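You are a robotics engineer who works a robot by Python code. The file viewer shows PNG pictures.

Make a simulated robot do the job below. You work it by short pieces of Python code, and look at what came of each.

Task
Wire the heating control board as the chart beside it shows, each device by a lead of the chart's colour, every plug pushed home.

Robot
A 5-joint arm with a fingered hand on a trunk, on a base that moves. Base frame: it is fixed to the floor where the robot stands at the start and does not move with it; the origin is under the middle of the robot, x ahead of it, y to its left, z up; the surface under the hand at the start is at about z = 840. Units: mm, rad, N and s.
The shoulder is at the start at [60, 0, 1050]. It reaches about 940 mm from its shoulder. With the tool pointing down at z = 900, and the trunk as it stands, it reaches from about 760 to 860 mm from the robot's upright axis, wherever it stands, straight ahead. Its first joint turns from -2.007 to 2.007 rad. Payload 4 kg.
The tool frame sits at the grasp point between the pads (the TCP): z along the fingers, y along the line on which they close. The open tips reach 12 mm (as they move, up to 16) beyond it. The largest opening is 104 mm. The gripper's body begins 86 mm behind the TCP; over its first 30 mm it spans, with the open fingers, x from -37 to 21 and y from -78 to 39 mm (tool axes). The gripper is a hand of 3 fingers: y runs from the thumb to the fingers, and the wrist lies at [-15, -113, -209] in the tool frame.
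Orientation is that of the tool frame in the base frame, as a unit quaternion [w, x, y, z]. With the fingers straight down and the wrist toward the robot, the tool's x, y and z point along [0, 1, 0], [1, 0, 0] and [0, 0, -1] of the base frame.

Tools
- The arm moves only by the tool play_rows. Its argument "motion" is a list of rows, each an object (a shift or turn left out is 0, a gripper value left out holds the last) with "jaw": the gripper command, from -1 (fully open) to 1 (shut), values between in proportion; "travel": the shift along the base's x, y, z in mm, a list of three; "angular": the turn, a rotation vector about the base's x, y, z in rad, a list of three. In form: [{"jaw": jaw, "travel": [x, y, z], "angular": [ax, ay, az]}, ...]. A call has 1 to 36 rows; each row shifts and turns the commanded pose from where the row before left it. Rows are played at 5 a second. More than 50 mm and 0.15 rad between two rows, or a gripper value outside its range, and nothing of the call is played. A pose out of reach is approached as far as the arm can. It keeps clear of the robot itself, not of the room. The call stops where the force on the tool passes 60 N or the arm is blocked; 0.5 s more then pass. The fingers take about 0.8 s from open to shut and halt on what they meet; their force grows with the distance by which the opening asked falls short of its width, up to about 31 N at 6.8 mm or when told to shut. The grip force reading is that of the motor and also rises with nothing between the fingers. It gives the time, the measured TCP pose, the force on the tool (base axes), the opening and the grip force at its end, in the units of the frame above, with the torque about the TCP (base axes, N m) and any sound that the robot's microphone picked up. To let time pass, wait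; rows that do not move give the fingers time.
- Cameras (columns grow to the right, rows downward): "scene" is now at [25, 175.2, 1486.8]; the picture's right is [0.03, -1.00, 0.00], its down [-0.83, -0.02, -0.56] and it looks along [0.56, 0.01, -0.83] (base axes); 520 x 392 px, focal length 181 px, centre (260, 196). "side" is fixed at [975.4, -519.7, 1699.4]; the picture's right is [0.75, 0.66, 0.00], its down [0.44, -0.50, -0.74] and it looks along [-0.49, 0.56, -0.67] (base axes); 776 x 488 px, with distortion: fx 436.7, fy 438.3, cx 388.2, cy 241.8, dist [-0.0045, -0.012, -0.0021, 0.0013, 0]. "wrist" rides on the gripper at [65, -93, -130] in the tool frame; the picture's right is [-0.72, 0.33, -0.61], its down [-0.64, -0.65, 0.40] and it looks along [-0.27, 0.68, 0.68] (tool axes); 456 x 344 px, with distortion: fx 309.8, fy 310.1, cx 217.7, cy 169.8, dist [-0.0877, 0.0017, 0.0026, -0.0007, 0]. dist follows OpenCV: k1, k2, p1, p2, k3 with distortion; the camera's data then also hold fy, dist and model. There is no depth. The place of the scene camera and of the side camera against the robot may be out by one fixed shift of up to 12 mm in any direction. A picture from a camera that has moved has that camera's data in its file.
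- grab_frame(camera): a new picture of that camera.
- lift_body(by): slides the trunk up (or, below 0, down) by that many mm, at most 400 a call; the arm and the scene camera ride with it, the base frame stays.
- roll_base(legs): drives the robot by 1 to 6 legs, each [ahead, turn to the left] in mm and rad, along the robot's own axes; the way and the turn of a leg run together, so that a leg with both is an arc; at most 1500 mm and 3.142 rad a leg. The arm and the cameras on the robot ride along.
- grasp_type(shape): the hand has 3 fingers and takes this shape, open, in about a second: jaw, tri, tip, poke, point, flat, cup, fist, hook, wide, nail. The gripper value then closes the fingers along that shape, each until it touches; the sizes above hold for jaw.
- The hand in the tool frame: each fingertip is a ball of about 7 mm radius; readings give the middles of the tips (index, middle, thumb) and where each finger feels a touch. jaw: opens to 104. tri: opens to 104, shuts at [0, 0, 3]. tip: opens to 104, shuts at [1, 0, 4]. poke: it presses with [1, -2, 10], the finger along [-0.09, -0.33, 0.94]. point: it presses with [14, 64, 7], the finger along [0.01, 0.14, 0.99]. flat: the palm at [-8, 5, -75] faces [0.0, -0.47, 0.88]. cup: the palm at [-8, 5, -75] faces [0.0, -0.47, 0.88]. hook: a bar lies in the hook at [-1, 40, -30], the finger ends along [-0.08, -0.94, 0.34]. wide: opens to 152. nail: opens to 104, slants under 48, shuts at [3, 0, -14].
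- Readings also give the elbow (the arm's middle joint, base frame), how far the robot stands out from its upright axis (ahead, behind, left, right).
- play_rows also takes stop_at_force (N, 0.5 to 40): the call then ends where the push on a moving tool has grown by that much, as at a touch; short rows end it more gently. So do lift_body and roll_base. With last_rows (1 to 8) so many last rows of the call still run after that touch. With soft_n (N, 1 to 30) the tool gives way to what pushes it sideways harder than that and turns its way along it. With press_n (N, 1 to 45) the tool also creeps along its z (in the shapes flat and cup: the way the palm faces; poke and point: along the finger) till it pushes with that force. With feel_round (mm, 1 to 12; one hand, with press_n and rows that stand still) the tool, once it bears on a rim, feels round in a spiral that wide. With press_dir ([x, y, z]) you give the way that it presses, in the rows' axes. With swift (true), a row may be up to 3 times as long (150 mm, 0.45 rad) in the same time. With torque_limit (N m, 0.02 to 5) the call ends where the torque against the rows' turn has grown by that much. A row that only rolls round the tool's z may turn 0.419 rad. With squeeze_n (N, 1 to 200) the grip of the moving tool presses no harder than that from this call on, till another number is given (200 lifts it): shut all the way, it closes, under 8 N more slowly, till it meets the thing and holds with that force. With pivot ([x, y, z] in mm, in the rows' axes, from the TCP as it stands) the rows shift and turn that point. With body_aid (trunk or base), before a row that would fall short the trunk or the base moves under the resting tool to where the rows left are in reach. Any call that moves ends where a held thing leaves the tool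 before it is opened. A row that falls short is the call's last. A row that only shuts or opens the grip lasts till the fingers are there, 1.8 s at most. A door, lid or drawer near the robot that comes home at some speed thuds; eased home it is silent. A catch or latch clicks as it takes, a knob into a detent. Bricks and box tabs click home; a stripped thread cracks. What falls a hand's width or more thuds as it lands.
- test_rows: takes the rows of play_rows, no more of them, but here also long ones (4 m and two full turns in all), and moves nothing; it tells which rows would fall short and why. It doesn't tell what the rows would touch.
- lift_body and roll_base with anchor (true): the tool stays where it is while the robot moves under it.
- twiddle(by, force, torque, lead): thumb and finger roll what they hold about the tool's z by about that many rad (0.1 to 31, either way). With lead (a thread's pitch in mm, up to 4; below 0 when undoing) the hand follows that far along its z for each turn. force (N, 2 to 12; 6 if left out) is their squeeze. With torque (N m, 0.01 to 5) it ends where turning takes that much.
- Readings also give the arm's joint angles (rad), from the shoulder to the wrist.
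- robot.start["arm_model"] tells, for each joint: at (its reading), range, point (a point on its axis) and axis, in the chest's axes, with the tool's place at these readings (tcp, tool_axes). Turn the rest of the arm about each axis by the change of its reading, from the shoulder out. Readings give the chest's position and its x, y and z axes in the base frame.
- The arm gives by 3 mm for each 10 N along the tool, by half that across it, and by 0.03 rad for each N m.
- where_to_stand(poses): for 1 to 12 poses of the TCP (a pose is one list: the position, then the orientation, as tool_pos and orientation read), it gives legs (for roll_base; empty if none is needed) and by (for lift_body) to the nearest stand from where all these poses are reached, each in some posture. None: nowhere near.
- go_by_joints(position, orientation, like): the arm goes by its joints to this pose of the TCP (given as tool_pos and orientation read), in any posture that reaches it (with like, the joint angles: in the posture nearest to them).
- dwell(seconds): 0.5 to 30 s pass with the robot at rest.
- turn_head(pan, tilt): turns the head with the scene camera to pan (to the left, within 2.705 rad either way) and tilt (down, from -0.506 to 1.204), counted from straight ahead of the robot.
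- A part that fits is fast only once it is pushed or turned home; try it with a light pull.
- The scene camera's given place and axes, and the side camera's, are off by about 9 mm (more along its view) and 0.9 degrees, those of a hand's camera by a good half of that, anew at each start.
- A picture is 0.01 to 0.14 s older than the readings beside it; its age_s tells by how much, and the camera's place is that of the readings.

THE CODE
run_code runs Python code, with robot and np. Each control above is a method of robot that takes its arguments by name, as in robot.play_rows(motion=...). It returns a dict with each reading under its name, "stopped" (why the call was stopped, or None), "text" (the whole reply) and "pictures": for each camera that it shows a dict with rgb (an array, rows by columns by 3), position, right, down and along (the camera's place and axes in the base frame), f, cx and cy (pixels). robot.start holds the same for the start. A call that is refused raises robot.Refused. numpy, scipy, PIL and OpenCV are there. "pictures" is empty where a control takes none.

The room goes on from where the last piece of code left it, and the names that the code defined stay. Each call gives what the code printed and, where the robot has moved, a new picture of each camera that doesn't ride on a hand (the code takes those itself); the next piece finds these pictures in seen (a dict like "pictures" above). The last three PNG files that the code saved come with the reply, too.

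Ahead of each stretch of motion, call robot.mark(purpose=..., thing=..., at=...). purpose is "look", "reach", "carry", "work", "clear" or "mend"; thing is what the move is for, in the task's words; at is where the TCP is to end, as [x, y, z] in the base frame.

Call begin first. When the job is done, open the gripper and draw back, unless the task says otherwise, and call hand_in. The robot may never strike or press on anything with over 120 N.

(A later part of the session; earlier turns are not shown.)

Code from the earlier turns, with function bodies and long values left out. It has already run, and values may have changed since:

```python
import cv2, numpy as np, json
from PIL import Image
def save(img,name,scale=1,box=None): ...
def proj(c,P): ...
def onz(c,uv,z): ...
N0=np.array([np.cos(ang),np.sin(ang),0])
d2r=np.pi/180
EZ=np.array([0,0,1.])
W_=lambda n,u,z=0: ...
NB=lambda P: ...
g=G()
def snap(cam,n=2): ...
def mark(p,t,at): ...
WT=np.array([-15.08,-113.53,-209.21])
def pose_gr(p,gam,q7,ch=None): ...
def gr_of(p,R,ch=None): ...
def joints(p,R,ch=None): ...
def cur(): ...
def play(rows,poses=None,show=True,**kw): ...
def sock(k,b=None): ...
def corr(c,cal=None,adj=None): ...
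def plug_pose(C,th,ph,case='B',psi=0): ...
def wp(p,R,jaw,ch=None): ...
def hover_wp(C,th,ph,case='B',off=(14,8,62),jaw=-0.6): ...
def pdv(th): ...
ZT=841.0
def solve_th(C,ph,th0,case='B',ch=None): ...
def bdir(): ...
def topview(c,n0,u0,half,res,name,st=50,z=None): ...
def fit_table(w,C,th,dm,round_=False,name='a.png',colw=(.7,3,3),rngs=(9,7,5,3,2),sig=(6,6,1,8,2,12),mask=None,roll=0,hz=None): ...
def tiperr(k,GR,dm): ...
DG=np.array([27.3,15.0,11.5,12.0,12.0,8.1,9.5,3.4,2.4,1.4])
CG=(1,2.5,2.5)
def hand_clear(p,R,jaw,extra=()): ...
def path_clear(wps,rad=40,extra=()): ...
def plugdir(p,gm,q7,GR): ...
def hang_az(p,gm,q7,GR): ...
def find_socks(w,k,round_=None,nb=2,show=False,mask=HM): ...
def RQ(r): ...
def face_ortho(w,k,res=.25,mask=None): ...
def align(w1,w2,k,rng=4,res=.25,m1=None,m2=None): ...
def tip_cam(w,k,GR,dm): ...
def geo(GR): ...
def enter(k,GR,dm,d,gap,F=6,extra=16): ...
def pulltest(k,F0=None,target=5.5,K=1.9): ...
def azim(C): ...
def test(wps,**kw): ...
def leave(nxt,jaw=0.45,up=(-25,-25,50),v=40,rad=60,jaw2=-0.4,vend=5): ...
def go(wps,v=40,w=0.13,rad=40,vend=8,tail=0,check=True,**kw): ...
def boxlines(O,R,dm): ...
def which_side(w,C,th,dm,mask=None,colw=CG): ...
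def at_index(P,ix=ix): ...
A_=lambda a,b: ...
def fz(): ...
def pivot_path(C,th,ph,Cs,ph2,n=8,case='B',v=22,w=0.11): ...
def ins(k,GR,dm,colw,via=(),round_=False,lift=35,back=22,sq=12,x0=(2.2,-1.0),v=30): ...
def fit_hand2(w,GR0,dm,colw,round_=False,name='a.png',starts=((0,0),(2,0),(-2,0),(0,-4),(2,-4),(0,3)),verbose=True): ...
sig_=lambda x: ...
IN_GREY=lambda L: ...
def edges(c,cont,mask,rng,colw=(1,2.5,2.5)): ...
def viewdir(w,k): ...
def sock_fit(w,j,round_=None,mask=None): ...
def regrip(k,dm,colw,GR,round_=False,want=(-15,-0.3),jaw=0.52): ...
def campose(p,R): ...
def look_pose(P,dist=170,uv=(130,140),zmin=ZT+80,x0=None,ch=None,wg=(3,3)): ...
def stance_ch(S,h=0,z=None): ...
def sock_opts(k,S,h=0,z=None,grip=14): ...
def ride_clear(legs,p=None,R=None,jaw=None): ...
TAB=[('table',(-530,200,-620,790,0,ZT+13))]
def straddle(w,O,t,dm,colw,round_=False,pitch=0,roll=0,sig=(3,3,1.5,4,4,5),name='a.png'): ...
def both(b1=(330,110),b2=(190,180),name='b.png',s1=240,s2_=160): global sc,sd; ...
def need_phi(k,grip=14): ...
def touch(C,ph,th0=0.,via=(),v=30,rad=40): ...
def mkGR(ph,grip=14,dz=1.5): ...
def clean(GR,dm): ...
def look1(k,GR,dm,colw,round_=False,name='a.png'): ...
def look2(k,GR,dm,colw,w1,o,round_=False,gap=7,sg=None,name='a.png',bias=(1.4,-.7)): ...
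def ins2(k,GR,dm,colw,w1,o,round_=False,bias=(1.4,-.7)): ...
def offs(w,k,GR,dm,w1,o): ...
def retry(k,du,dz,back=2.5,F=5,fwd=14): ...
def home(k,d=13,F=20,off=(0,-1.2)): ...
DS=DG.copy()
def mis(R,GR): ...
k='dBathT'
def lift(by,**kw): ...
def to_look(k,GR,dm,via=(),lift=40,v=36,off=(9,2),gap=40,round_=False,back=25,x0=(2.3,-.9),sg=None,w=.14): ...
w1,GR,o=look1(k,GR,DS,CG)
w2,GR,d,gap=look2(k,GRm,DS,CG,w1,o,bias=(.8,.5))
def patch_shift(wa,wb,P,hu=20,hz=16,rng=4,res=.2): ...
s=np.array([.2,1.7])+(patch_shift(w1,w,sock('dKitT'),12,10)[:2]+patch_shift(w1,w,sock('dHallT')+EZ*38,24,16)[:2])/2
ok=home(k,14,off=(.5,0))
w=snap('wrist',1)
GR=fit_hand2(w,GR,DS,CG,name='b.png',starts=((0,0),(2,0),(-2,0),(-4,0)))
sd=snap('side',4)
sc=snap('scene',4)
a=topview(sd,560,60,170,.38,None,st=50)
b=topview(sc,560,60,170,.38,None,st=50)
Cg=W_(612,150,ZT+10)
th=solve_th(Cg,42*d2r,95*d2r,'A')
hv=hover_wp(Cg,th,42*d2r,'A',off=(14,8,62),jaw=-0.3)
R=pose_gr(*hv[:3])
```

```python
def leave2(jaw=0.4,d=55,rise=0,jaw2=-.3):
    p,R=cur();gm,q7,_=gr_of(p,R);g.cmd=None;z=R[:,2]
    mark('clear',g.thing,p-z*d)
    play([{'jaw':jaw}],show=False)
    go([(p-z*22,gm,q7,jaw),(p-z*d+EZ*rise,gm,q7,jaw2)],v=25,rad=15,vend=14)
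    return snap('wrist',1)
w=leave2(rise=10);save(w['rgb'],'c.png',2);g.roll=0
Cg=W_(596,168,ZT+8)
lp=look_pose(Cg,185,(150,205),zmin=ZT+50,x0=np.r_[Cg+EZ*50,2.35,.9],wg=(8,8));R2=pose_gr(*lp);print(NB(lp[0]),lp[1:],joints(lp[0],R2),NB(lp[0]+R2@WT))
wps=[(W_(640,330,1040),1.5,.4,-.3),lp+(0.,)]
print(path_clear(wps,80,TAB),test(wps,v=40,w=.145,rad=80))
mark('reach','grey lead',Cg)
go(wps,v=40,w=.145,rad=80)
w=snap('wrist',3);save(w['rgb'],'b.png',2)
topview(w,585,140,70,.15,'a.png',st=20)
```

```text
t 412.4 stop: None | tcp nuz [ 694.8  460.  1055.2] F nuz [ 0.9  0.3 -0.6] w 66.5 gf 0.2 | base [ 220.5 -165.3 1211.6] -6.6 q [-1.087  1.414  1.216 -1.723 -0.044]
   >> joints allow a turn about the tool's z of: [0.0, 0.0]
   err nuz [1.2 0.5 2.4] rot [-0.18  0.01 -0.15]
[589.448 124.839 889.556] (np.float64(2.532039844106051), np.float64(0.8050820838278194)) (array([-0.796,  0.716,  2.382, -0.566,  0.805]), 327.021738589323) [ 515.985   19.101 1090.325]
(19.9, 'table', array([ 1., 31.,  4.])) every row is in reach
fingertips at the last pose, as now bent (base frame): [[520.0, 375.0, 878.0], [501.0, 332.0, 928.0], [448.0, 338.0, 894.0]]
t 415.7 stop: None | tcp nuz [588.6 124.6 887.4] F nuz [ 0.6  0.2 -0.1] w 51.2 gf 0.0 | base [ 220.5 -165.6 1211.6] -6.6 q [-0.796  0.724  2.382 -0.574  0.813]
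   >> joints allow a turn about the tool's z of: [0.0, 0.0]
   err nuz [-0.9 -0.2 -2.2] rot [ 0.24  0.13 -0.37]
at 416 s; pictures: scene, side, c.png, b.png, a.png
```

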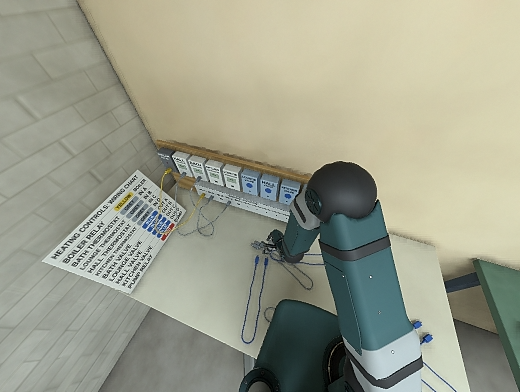

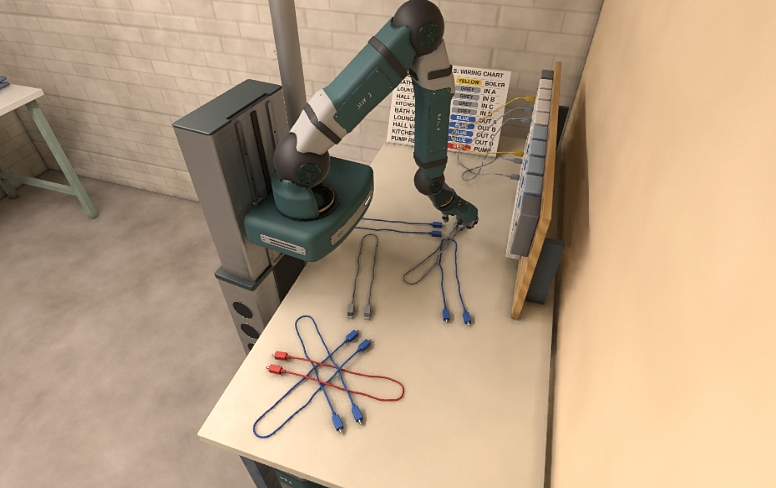

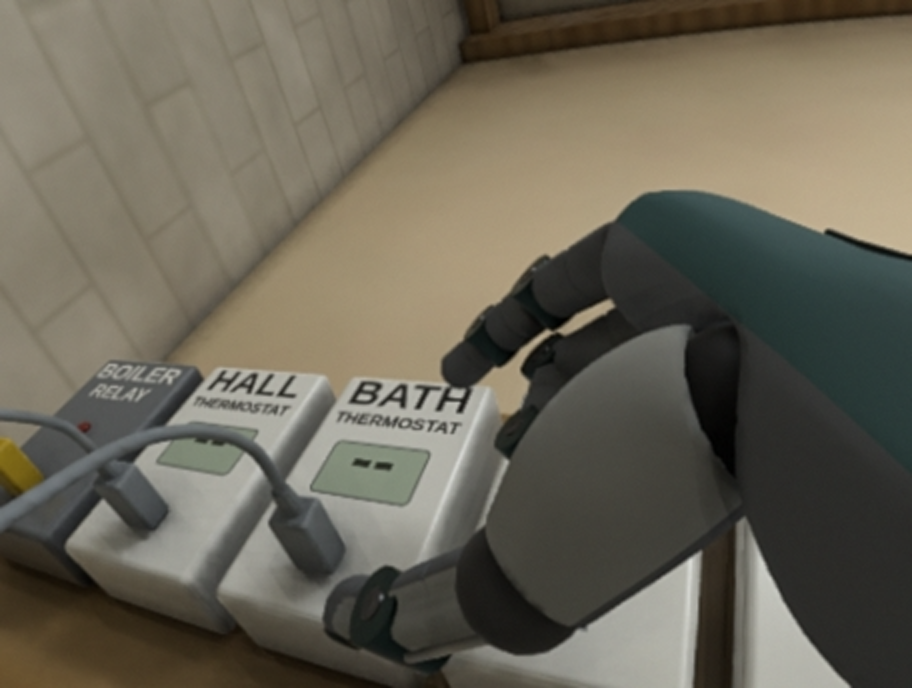

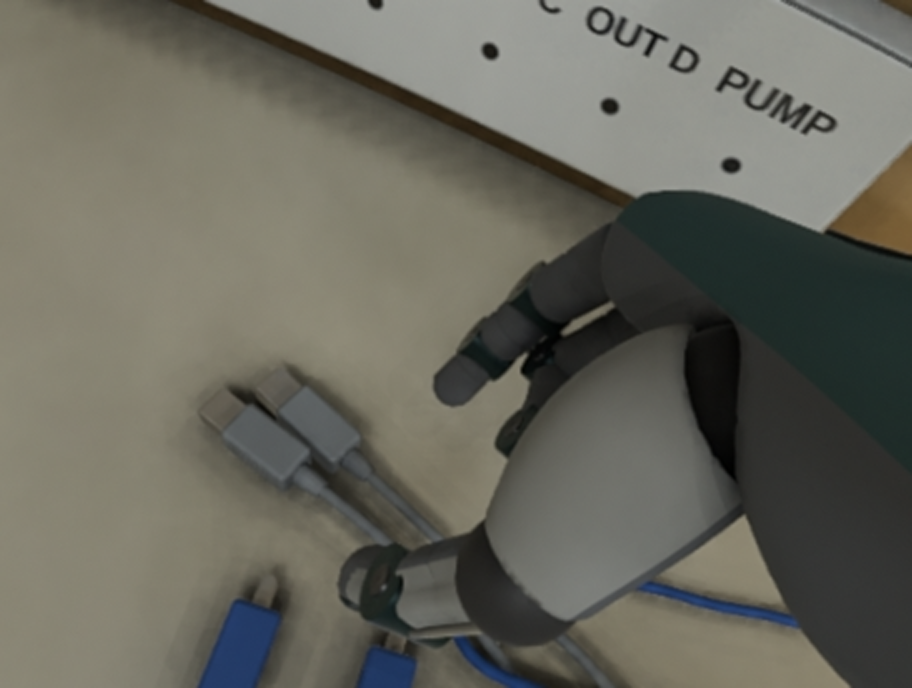

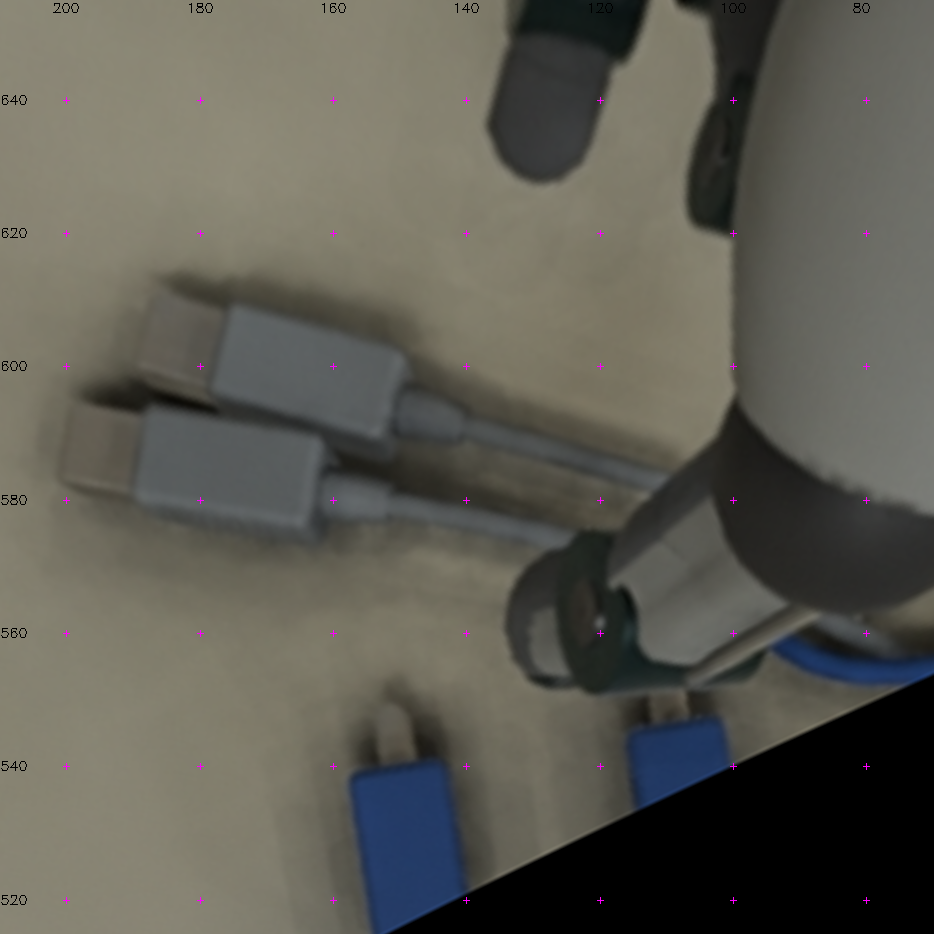

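```python
Oa,ta,Ra=fit_table(w,W_(584,175,ZT+6),82*d2r,DG,colw=CG,rngs=(4,3,2,2),name='a.png')
Ob,tb,Rb_=fit_table(w,W_(599,163,ZT+6),76*d2r,DG,colw=CG,rngs=(4,3,2,2),name='b.png')
jw=.42;yy=(62.5-52*jw)/2;ph=44*d2r
tipa=Oa+pdv(ta)*12;tipb=Ob+pdv(tb)*12;print(NB(tipa),NB(tipb))
Cb=Ob-pdv(tb)*15;Cb[2]=ZT+9.2
T0=tipa-pdv(ta)*3+pdv(ta-np.pi/2)*(6+7.9+1.5);T1=T0-N0*17;T2=Cb+pdv(tb+np.pi/2)*(7.5+7.9+1.5)
print(NB(T0),NB(T1),NB(T2),'gap to other nose',(T0-tipb)@pdv(tb))
wps=[]
for T in (T0,T1,T2):
    T=T.copy();T[2]=ZT+9.2;C=T.copy()
    for i in range(3): th=solve_th(C,ph,88*d2r,'A');C=T+pdv(th-np.pi/2)*yy
    wps.append(wp(*plug_pose(C,th,ph,'A'),jw));print(NB(C).round(1),round(th/d2r,1),hand_clear(*plug_pose(C,th,ph,'A'),jw,[('table',(-530,200,-620,790,0,ZT))]))
wps=[(wps[0][0]+EZ*22,)+wps[0][1:]]+wps
print(test(wps,v=14,rad=[12,2,5]))
```

```text
plug front [586.5 188.7 846.5] th 79.4 x [ 0.3  0.1 -0.2 -2.7  0.3 -2.6] rms 0.35 n 104
plug front [601.9 176.8 846.6] th 74.2 x [ 0.5  1.  -0.2 -3.8 -0.2 -1.8] rms 0.50 n 106
[588.695 200.487 846.531] [605.189 188.386 846.6  ]
[603.278 194.701 846.531] [586.278 194.701 846.531] [581.561 167.024 850.2  ] gap to other nose 5.553273499136823
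[623.6 194.6 850.2] 89.6 (1.1, 'table', array([  0., -21.,   3.]))
[606.6 195.  850.2] 91.0 (1.1, 'table', array([  0., -21.,   3.]))
[601.9 166.6 850.2] 88.9 (1.1, 'table', array([  0., -21.,   3.]))
every row is in reach
fingertips at the last pose, as now bent (base frame): [[511.0, 412.0, 850.0], [494.0, 360.0, 880.0], [450.0, 386.0, 851.0]]
at 416 s; pictures: scene, side, a.png, b.png
```

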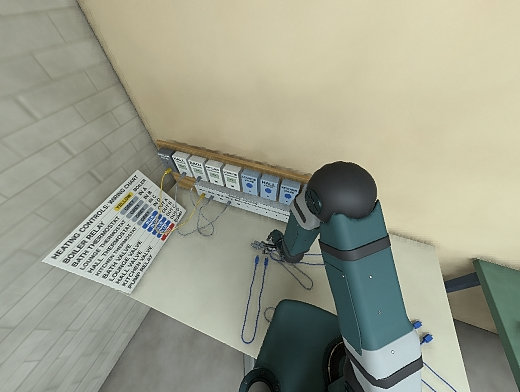

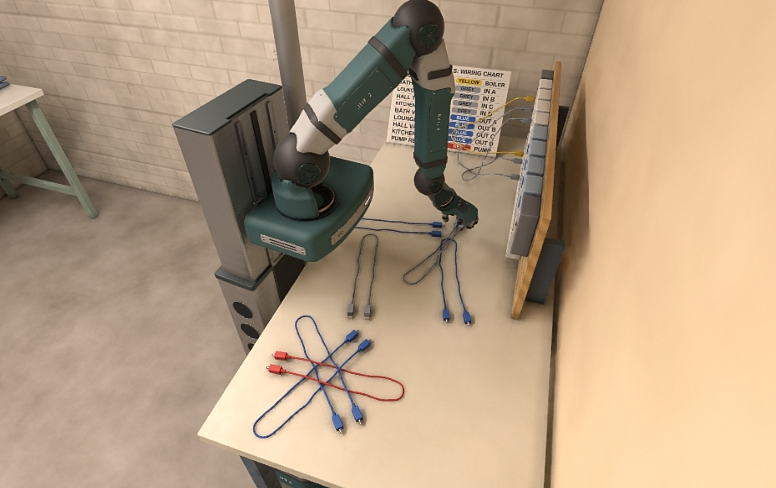

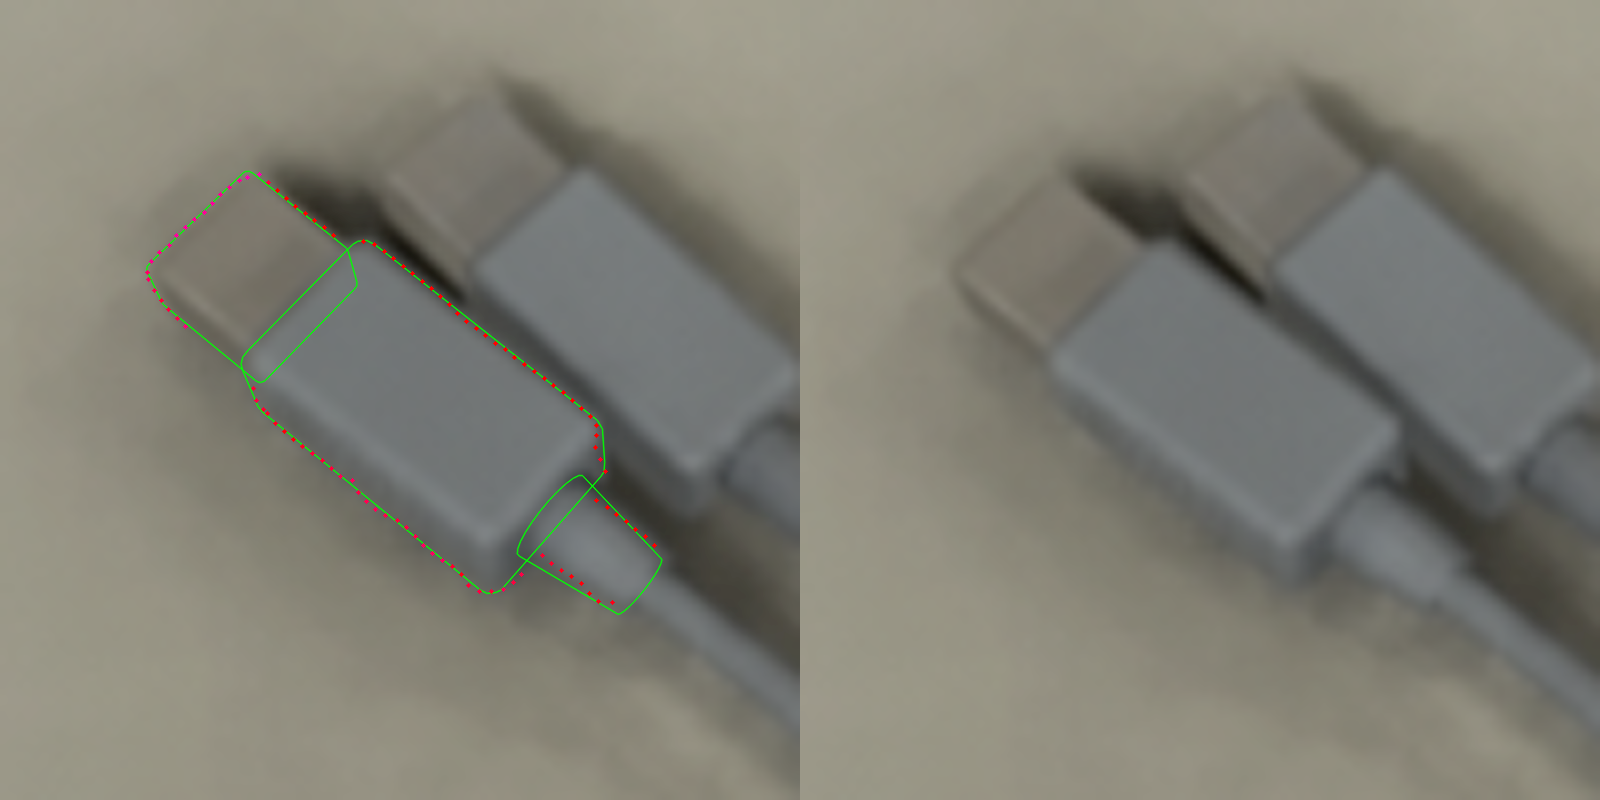

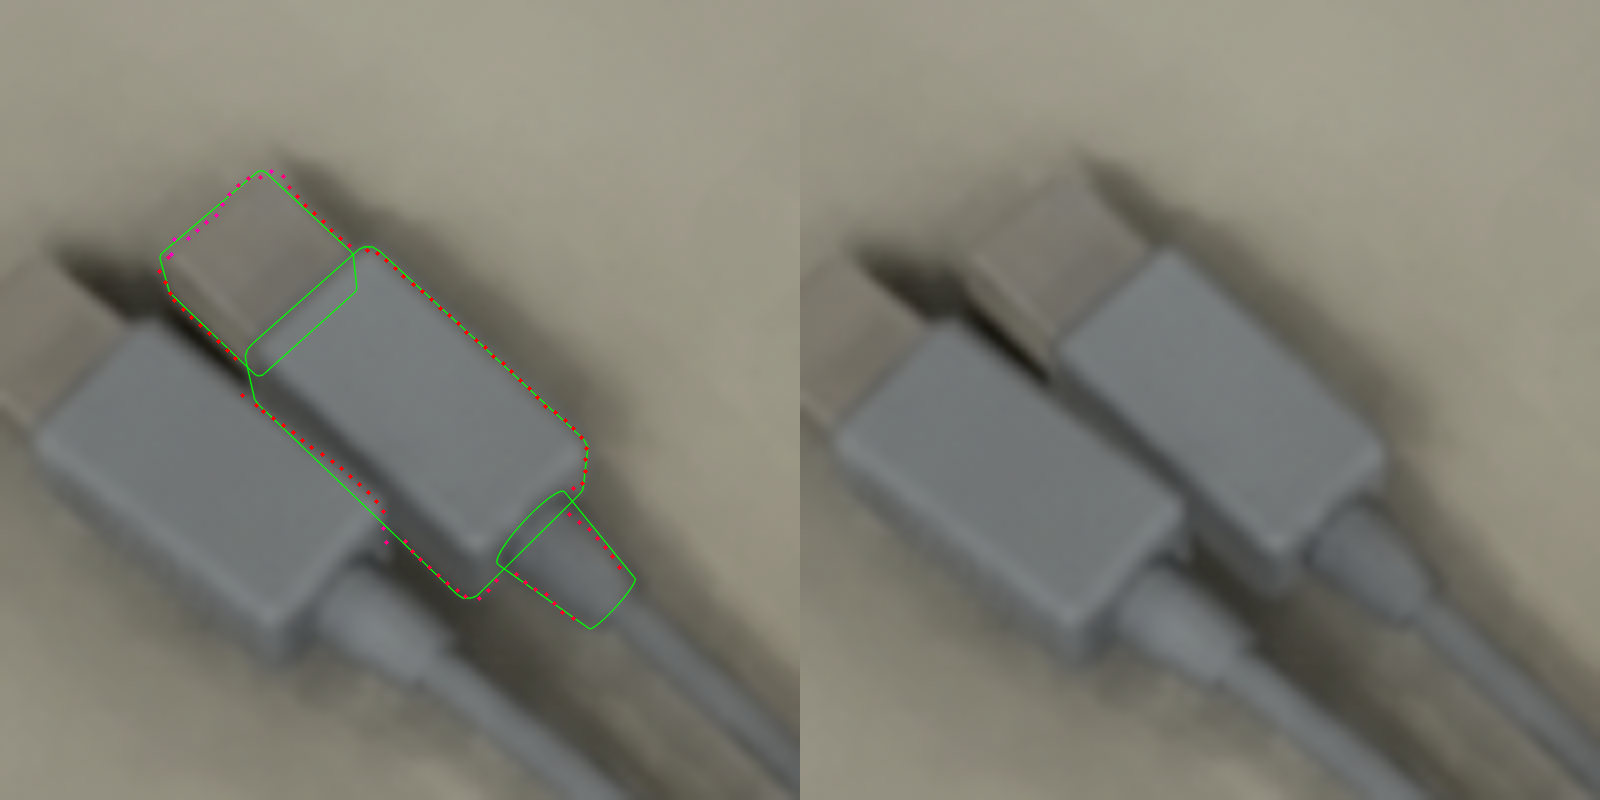

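```python
Cb=Ob-pdv(tb)*16;T2=Cb+pdv(tb+np.pi/2)*(7.5+7.9+1.5)
wps=[]
for T in (W_(582.3,137,0),W_(571,141,0),W_(574,152,0),T2):
    T=T.copy();T[2]=ZT+8.9;C=T.copy()
    for i in range(3): th=solve_th(C,ph,88*d2r,'A');C=T+pdv(th-np.pi/2)*yy
    wps.append(wp(*plug_pose(C,th,ph,'A'),jw))
wps=[(wps[0][0]+EZ*20,)+wps[0][1:]]+wps
print(test(wps,v=10,rad=[10,2,5,5]))
mark('reach','grey lead',wps[-1][0])
go(wps,v=10,rad=[10,2,5,5],vend=3,stop_at_force=8)
w=snap('wrist',2);save(w['rgb'],'b.png',2)
pz,O_,R_=straddle(w,Ob,tb,DG,CG,sig=(4,4,1,4,3,8))
```

```text
every row is in reach
fingertips at the last pose, as now bent (base frame): [[512.0, 411.0, 849.0], [494.0, 359.0, 880.0], [450.0, 385.0, 850.0]]
t 419.3 stop: None | tcp nuz [600.  162.5 853.4] F nuz [-0.9 -2.1  5.4] w 31.6 gf 0.1 | base [ 220.6 -165.3 1211.4] -6.6 q [-0.838  1.049  2.307 -1.162  1.023]
   >> joints allow a turn about the tool's z of: [0.0, 0.0]
   err nuz [-2.6 -0.5  1.5] rot [-0.14  0.72 -0.29]
offset [-2.5 -0.7 -0.1 -0.1  0.  -2.4] rms 0.20 n 47 pinch in plug [-8.6  0.7  3.7] front [602.4 174.1 846.5]
at 419 s; pictures: scene, side, b.png, a.png
```

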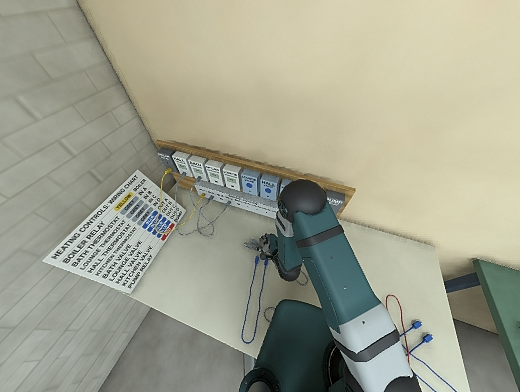

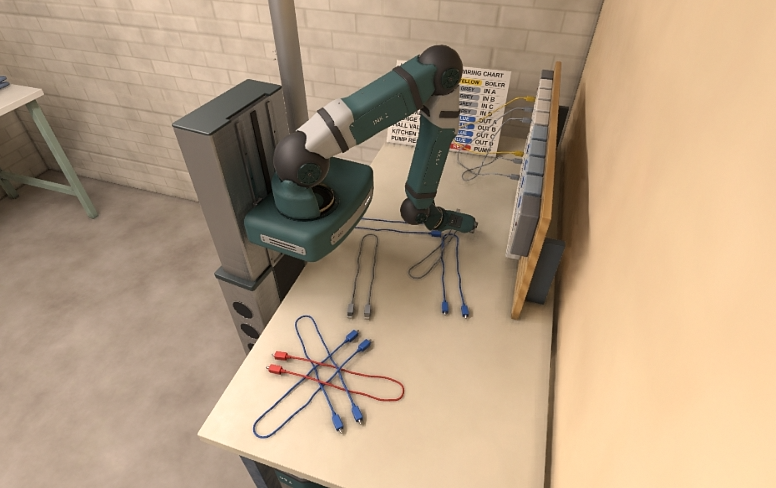

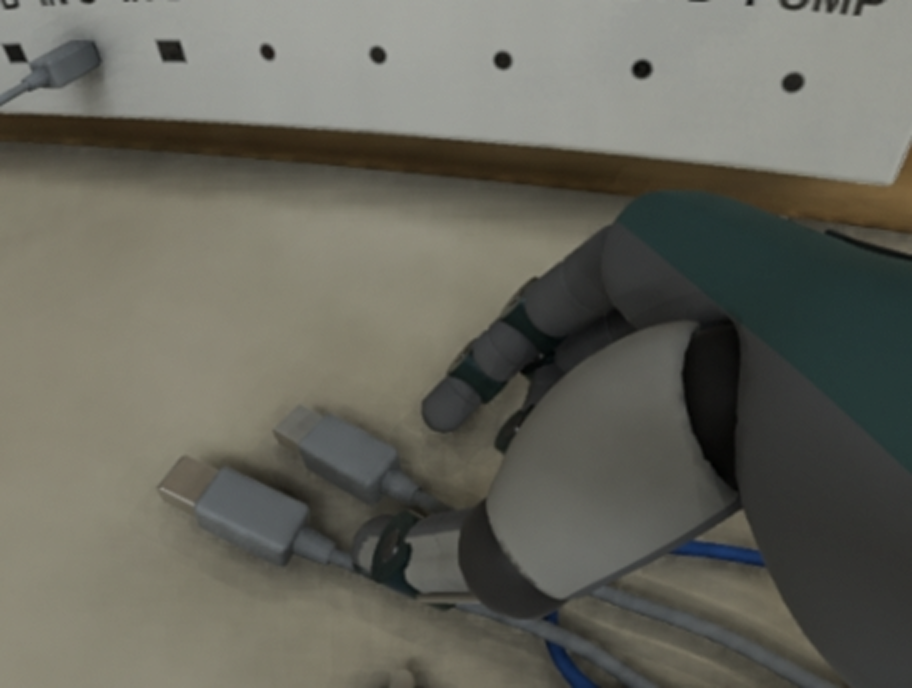

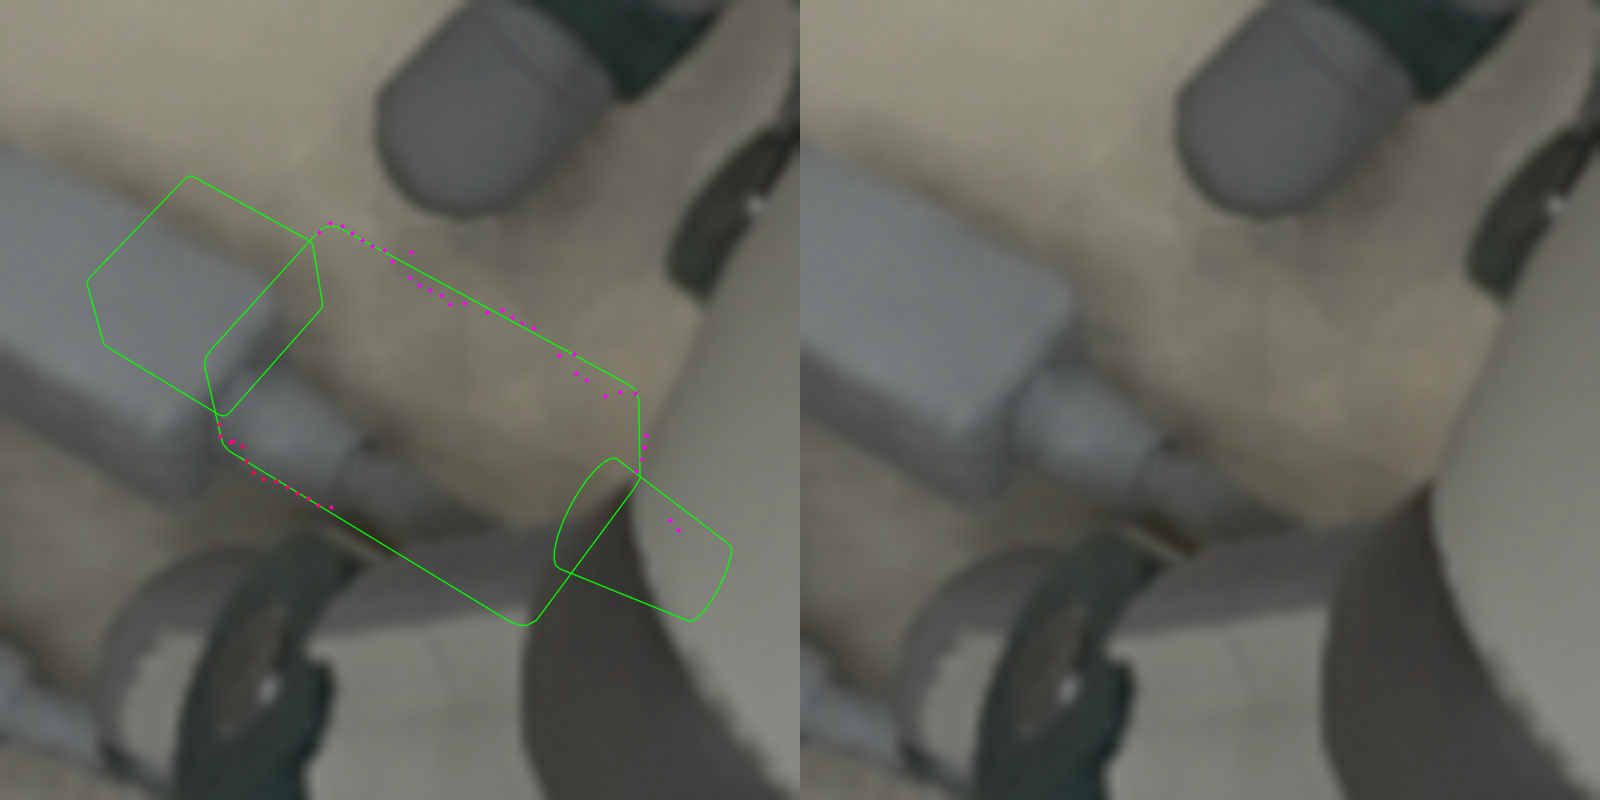

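```python
c=corr(w);Pb=onz(c,(174,228),ZT+8);Pa=onz(c,(126,256),ZT+8);print(NB(Pa),NB(Pb))
Oa,ta,Ra=fit_table(w,Pa,86*d2r,DG,colw=CG,rngs=(6,4,3,2,2),name='a.png')
Ob,tb,Rb_=fit_table(w,Pb,80*d2r,DG,colw=CG,rngs=(6,4,3,2,2),name='b.png')
topview(w,590,185,50,.12,'c.png',st=10)
p,R=cur();print([NB(p+R@np.array(f)).round(1) for f in g.r['fingertips']])
```

```text
[574.547 204.967 849.   ] [598.619 186.743 849.   ]
plug front [576.5 218.  847.3] th 80.5 x [-0.4  0.2  0.4  5.6 -0.7 -5.5] rms 0.39 n 120
plug front [603.9 200.3 846. ] th 72.3 x [ 0.8 -1.  -0.3 -0.1  2.  -7.7] rms 0.23 n 113
[array([621.9, 164.1, 851. ]), array([595.8, 123.3, 881.4]), array([575.3, 165.1, 851.3])]
at 419 s; pictures: a.png, b.png, c.png
```

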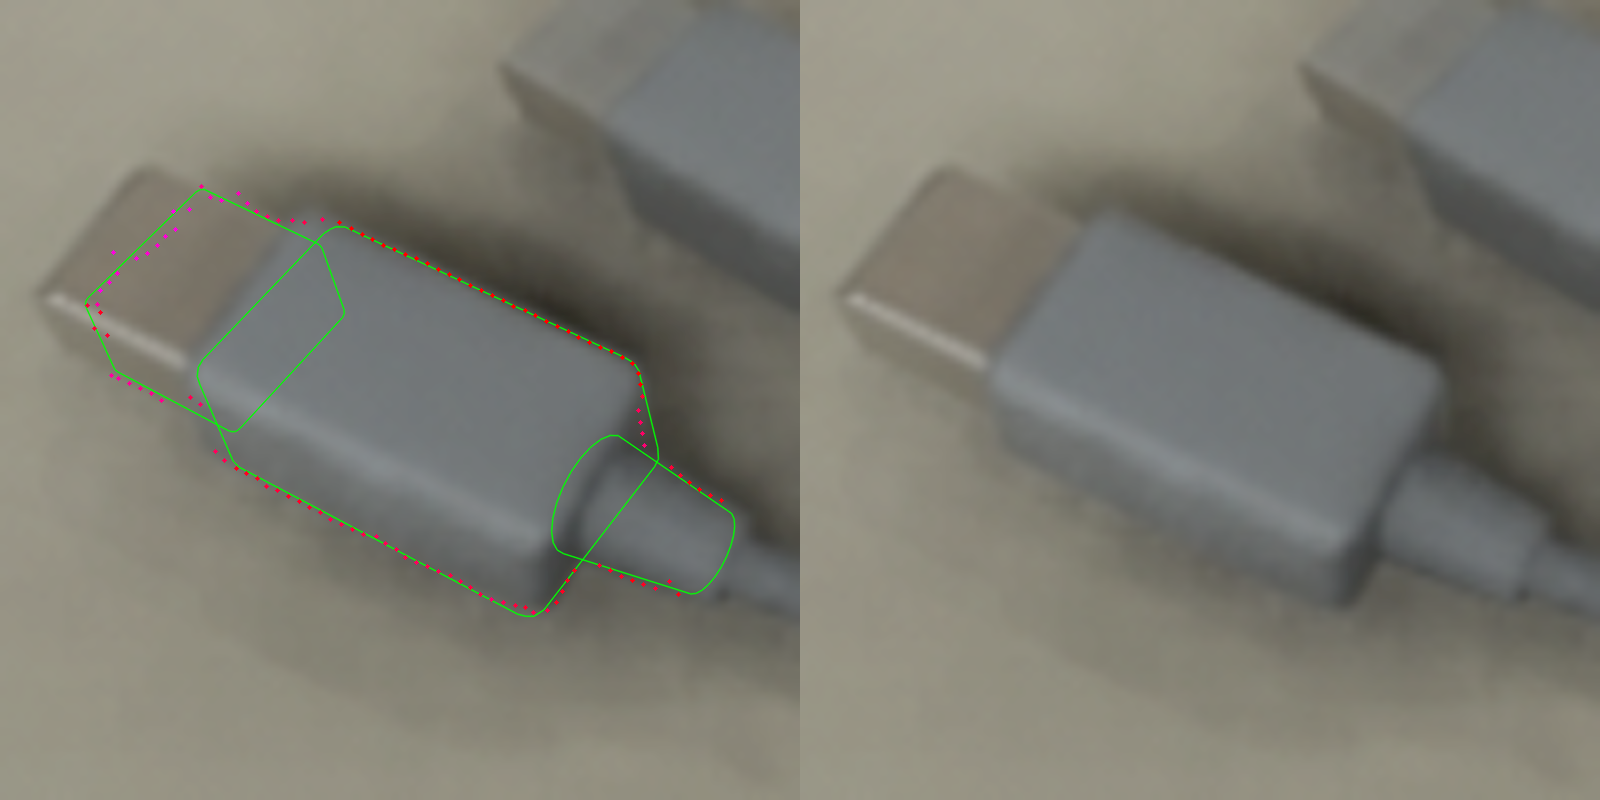

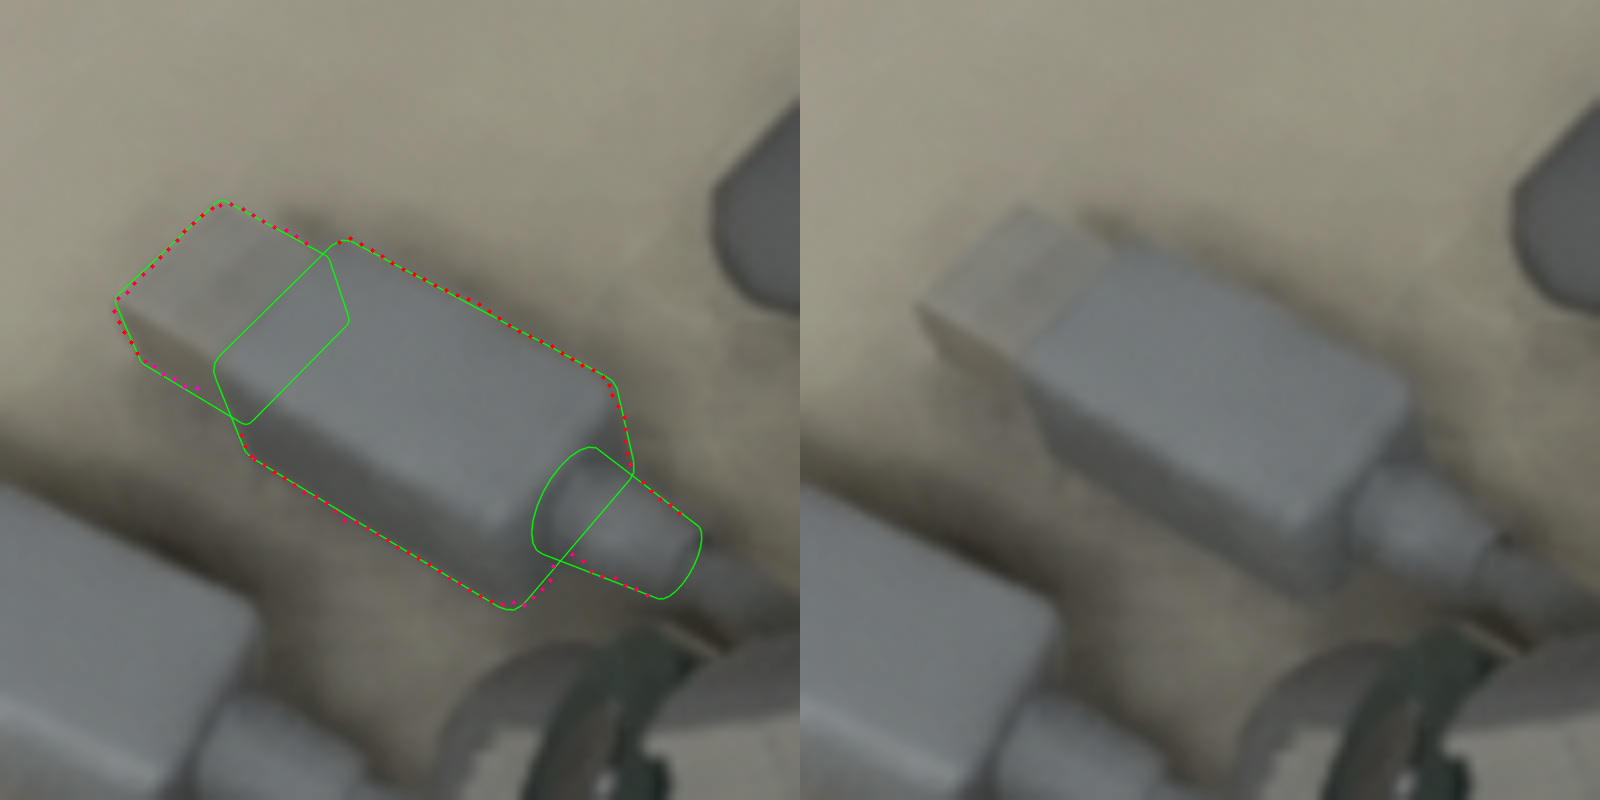

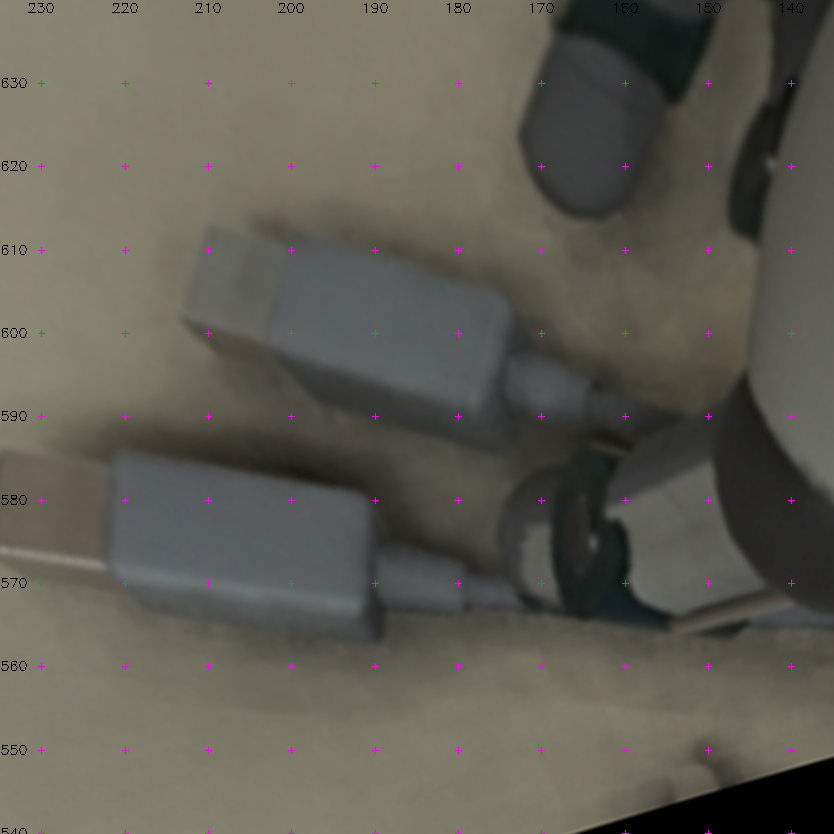

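```python
p,R=cur();gm,q7,_=gr_of(p,R);g.cmd=None
go([(p+W_(4.5,1,1.0),gm,q7,.54),(p+W_(4.5,19.5,-0.6),gm,q7,.54)],v=7,rad=2,vend=3,stop_at_force=8)
w=snap('wrist',2);save(w['rgb'],'b.png',2)
pz,O_,R_=straddle(w,Ob,tb,DG,CG,sig=(4,4,1,4,3,8));print([NB(cur()[0]+cur()[1]@np.array(f)).round(1) for f in g.r['fingertips']])
```

```text
t 420.7 stop: None | tcp nuz [607.2 182.7 852.8] F nuz [ 2.3 -0.5  4. ] w 24.3 gf 0.0 | base [ 221.1 -165.1 1211.4] -6.6 q [-0.862  1.051  2.255 -1.119  1.019]
   >> joints allow a turn about the tool's z of: [0.0, 0.0]
   err nuz [2.7 0.7 0. ] rot [ 0.16 -0.36 -0.03]
offset [ 0.5 -2.   0.2  0.1 -1.3 -7.7] rms 0.48 n 46 pinch in plug [-10.6  -3.8   3.3] front [607.6 199.5 846.5]
[array([626.4, 185.9, 849.8]), array([603.9, 143.2, 880.6]), array([586.1, 186.8, 852.2])]
at 421 s; pictures: scene, side, b.png, a.png
```

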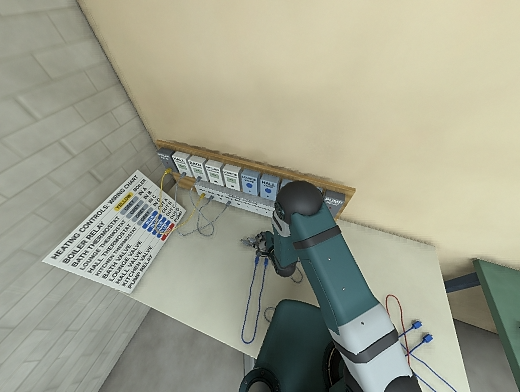

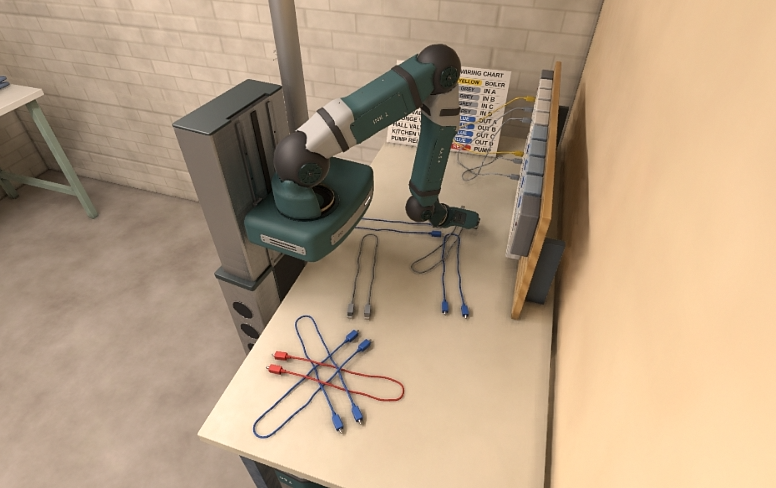

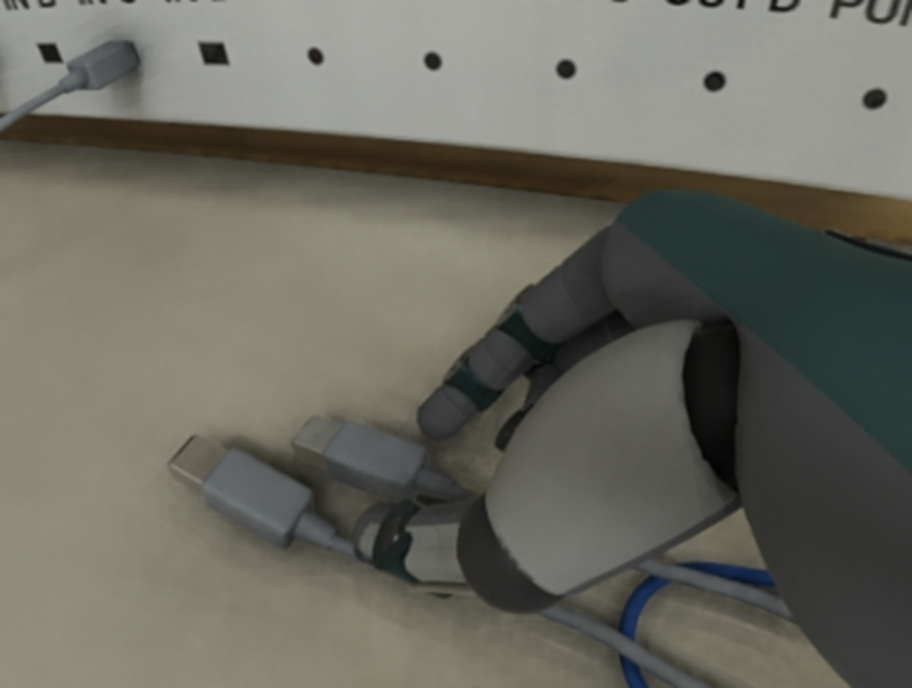

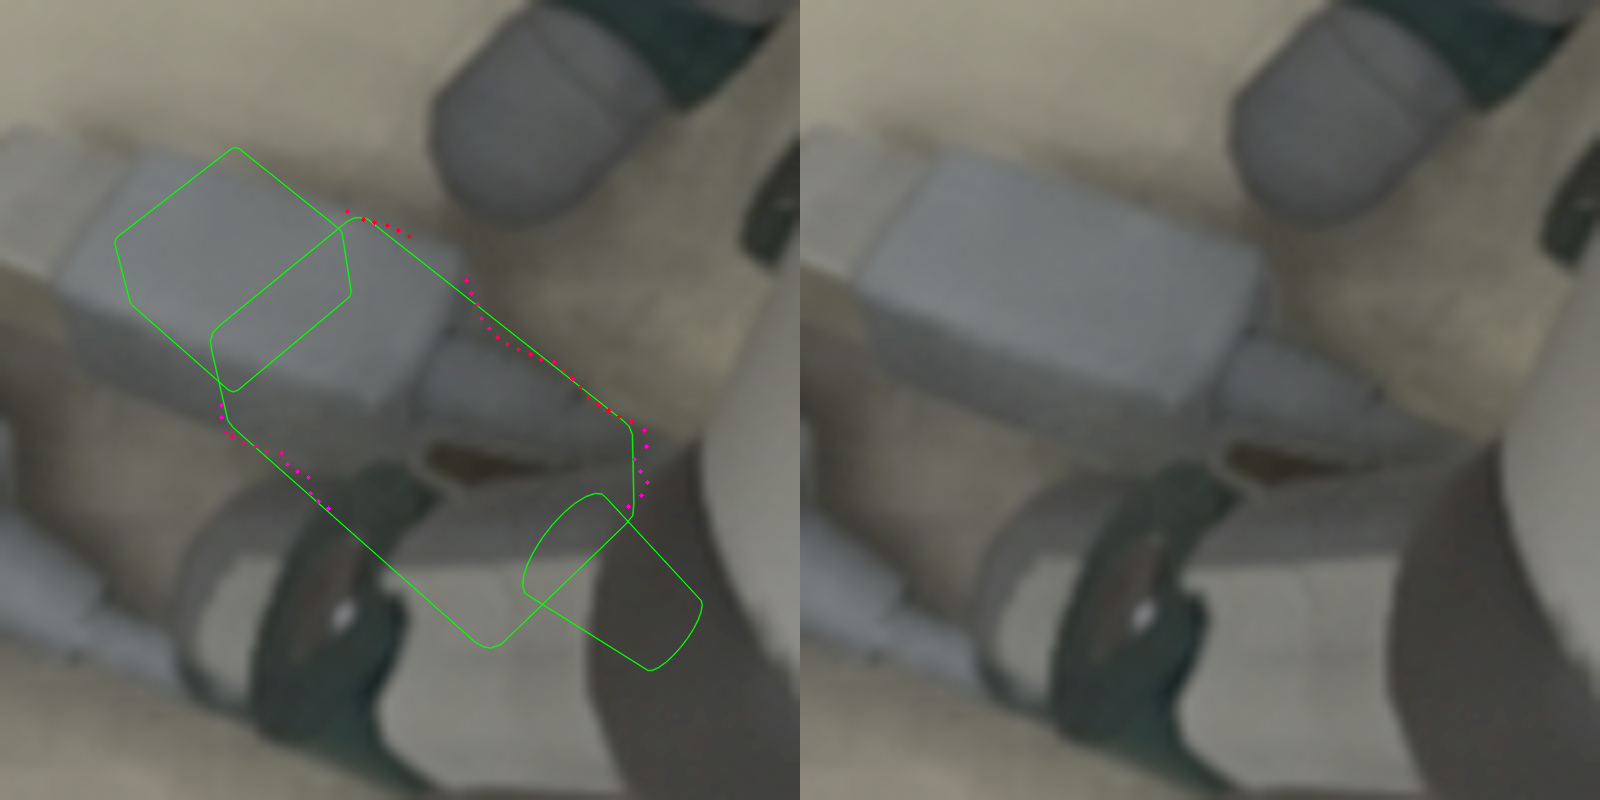

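```python
c=corr(w);Pb=onz(c,(188,230),ZT+8);Pa=onz(c,(129,249),ZT+8)
Oa,ta,Ra=fit_table(w,Pa,74*d2r,DG,colw=CG,rngs=(6,4,3,2,2),name='a.png')
Ob,tb,Rb_=fit_table(w,Pb,80*d2r,DG,colw=CG,rngs=(6,4,3,2,2),name='b.png')
topview(w,595,205,50,.12,'c.png',st=10)
```

```text
plug front [588.7 240.6 847.2] th 78.4 x [ 0.9 -0.8  0.3  3.7 -0.3  4.4] rms 0.35 n 110
plug front [608.5 214.2 846.7] th 83.1 x [ 0.6 -0.7  0.  -1.1  0.2  3.1] rms 0.23 n 120
at 421 s; pictures: a.png, b.png, c.png
```

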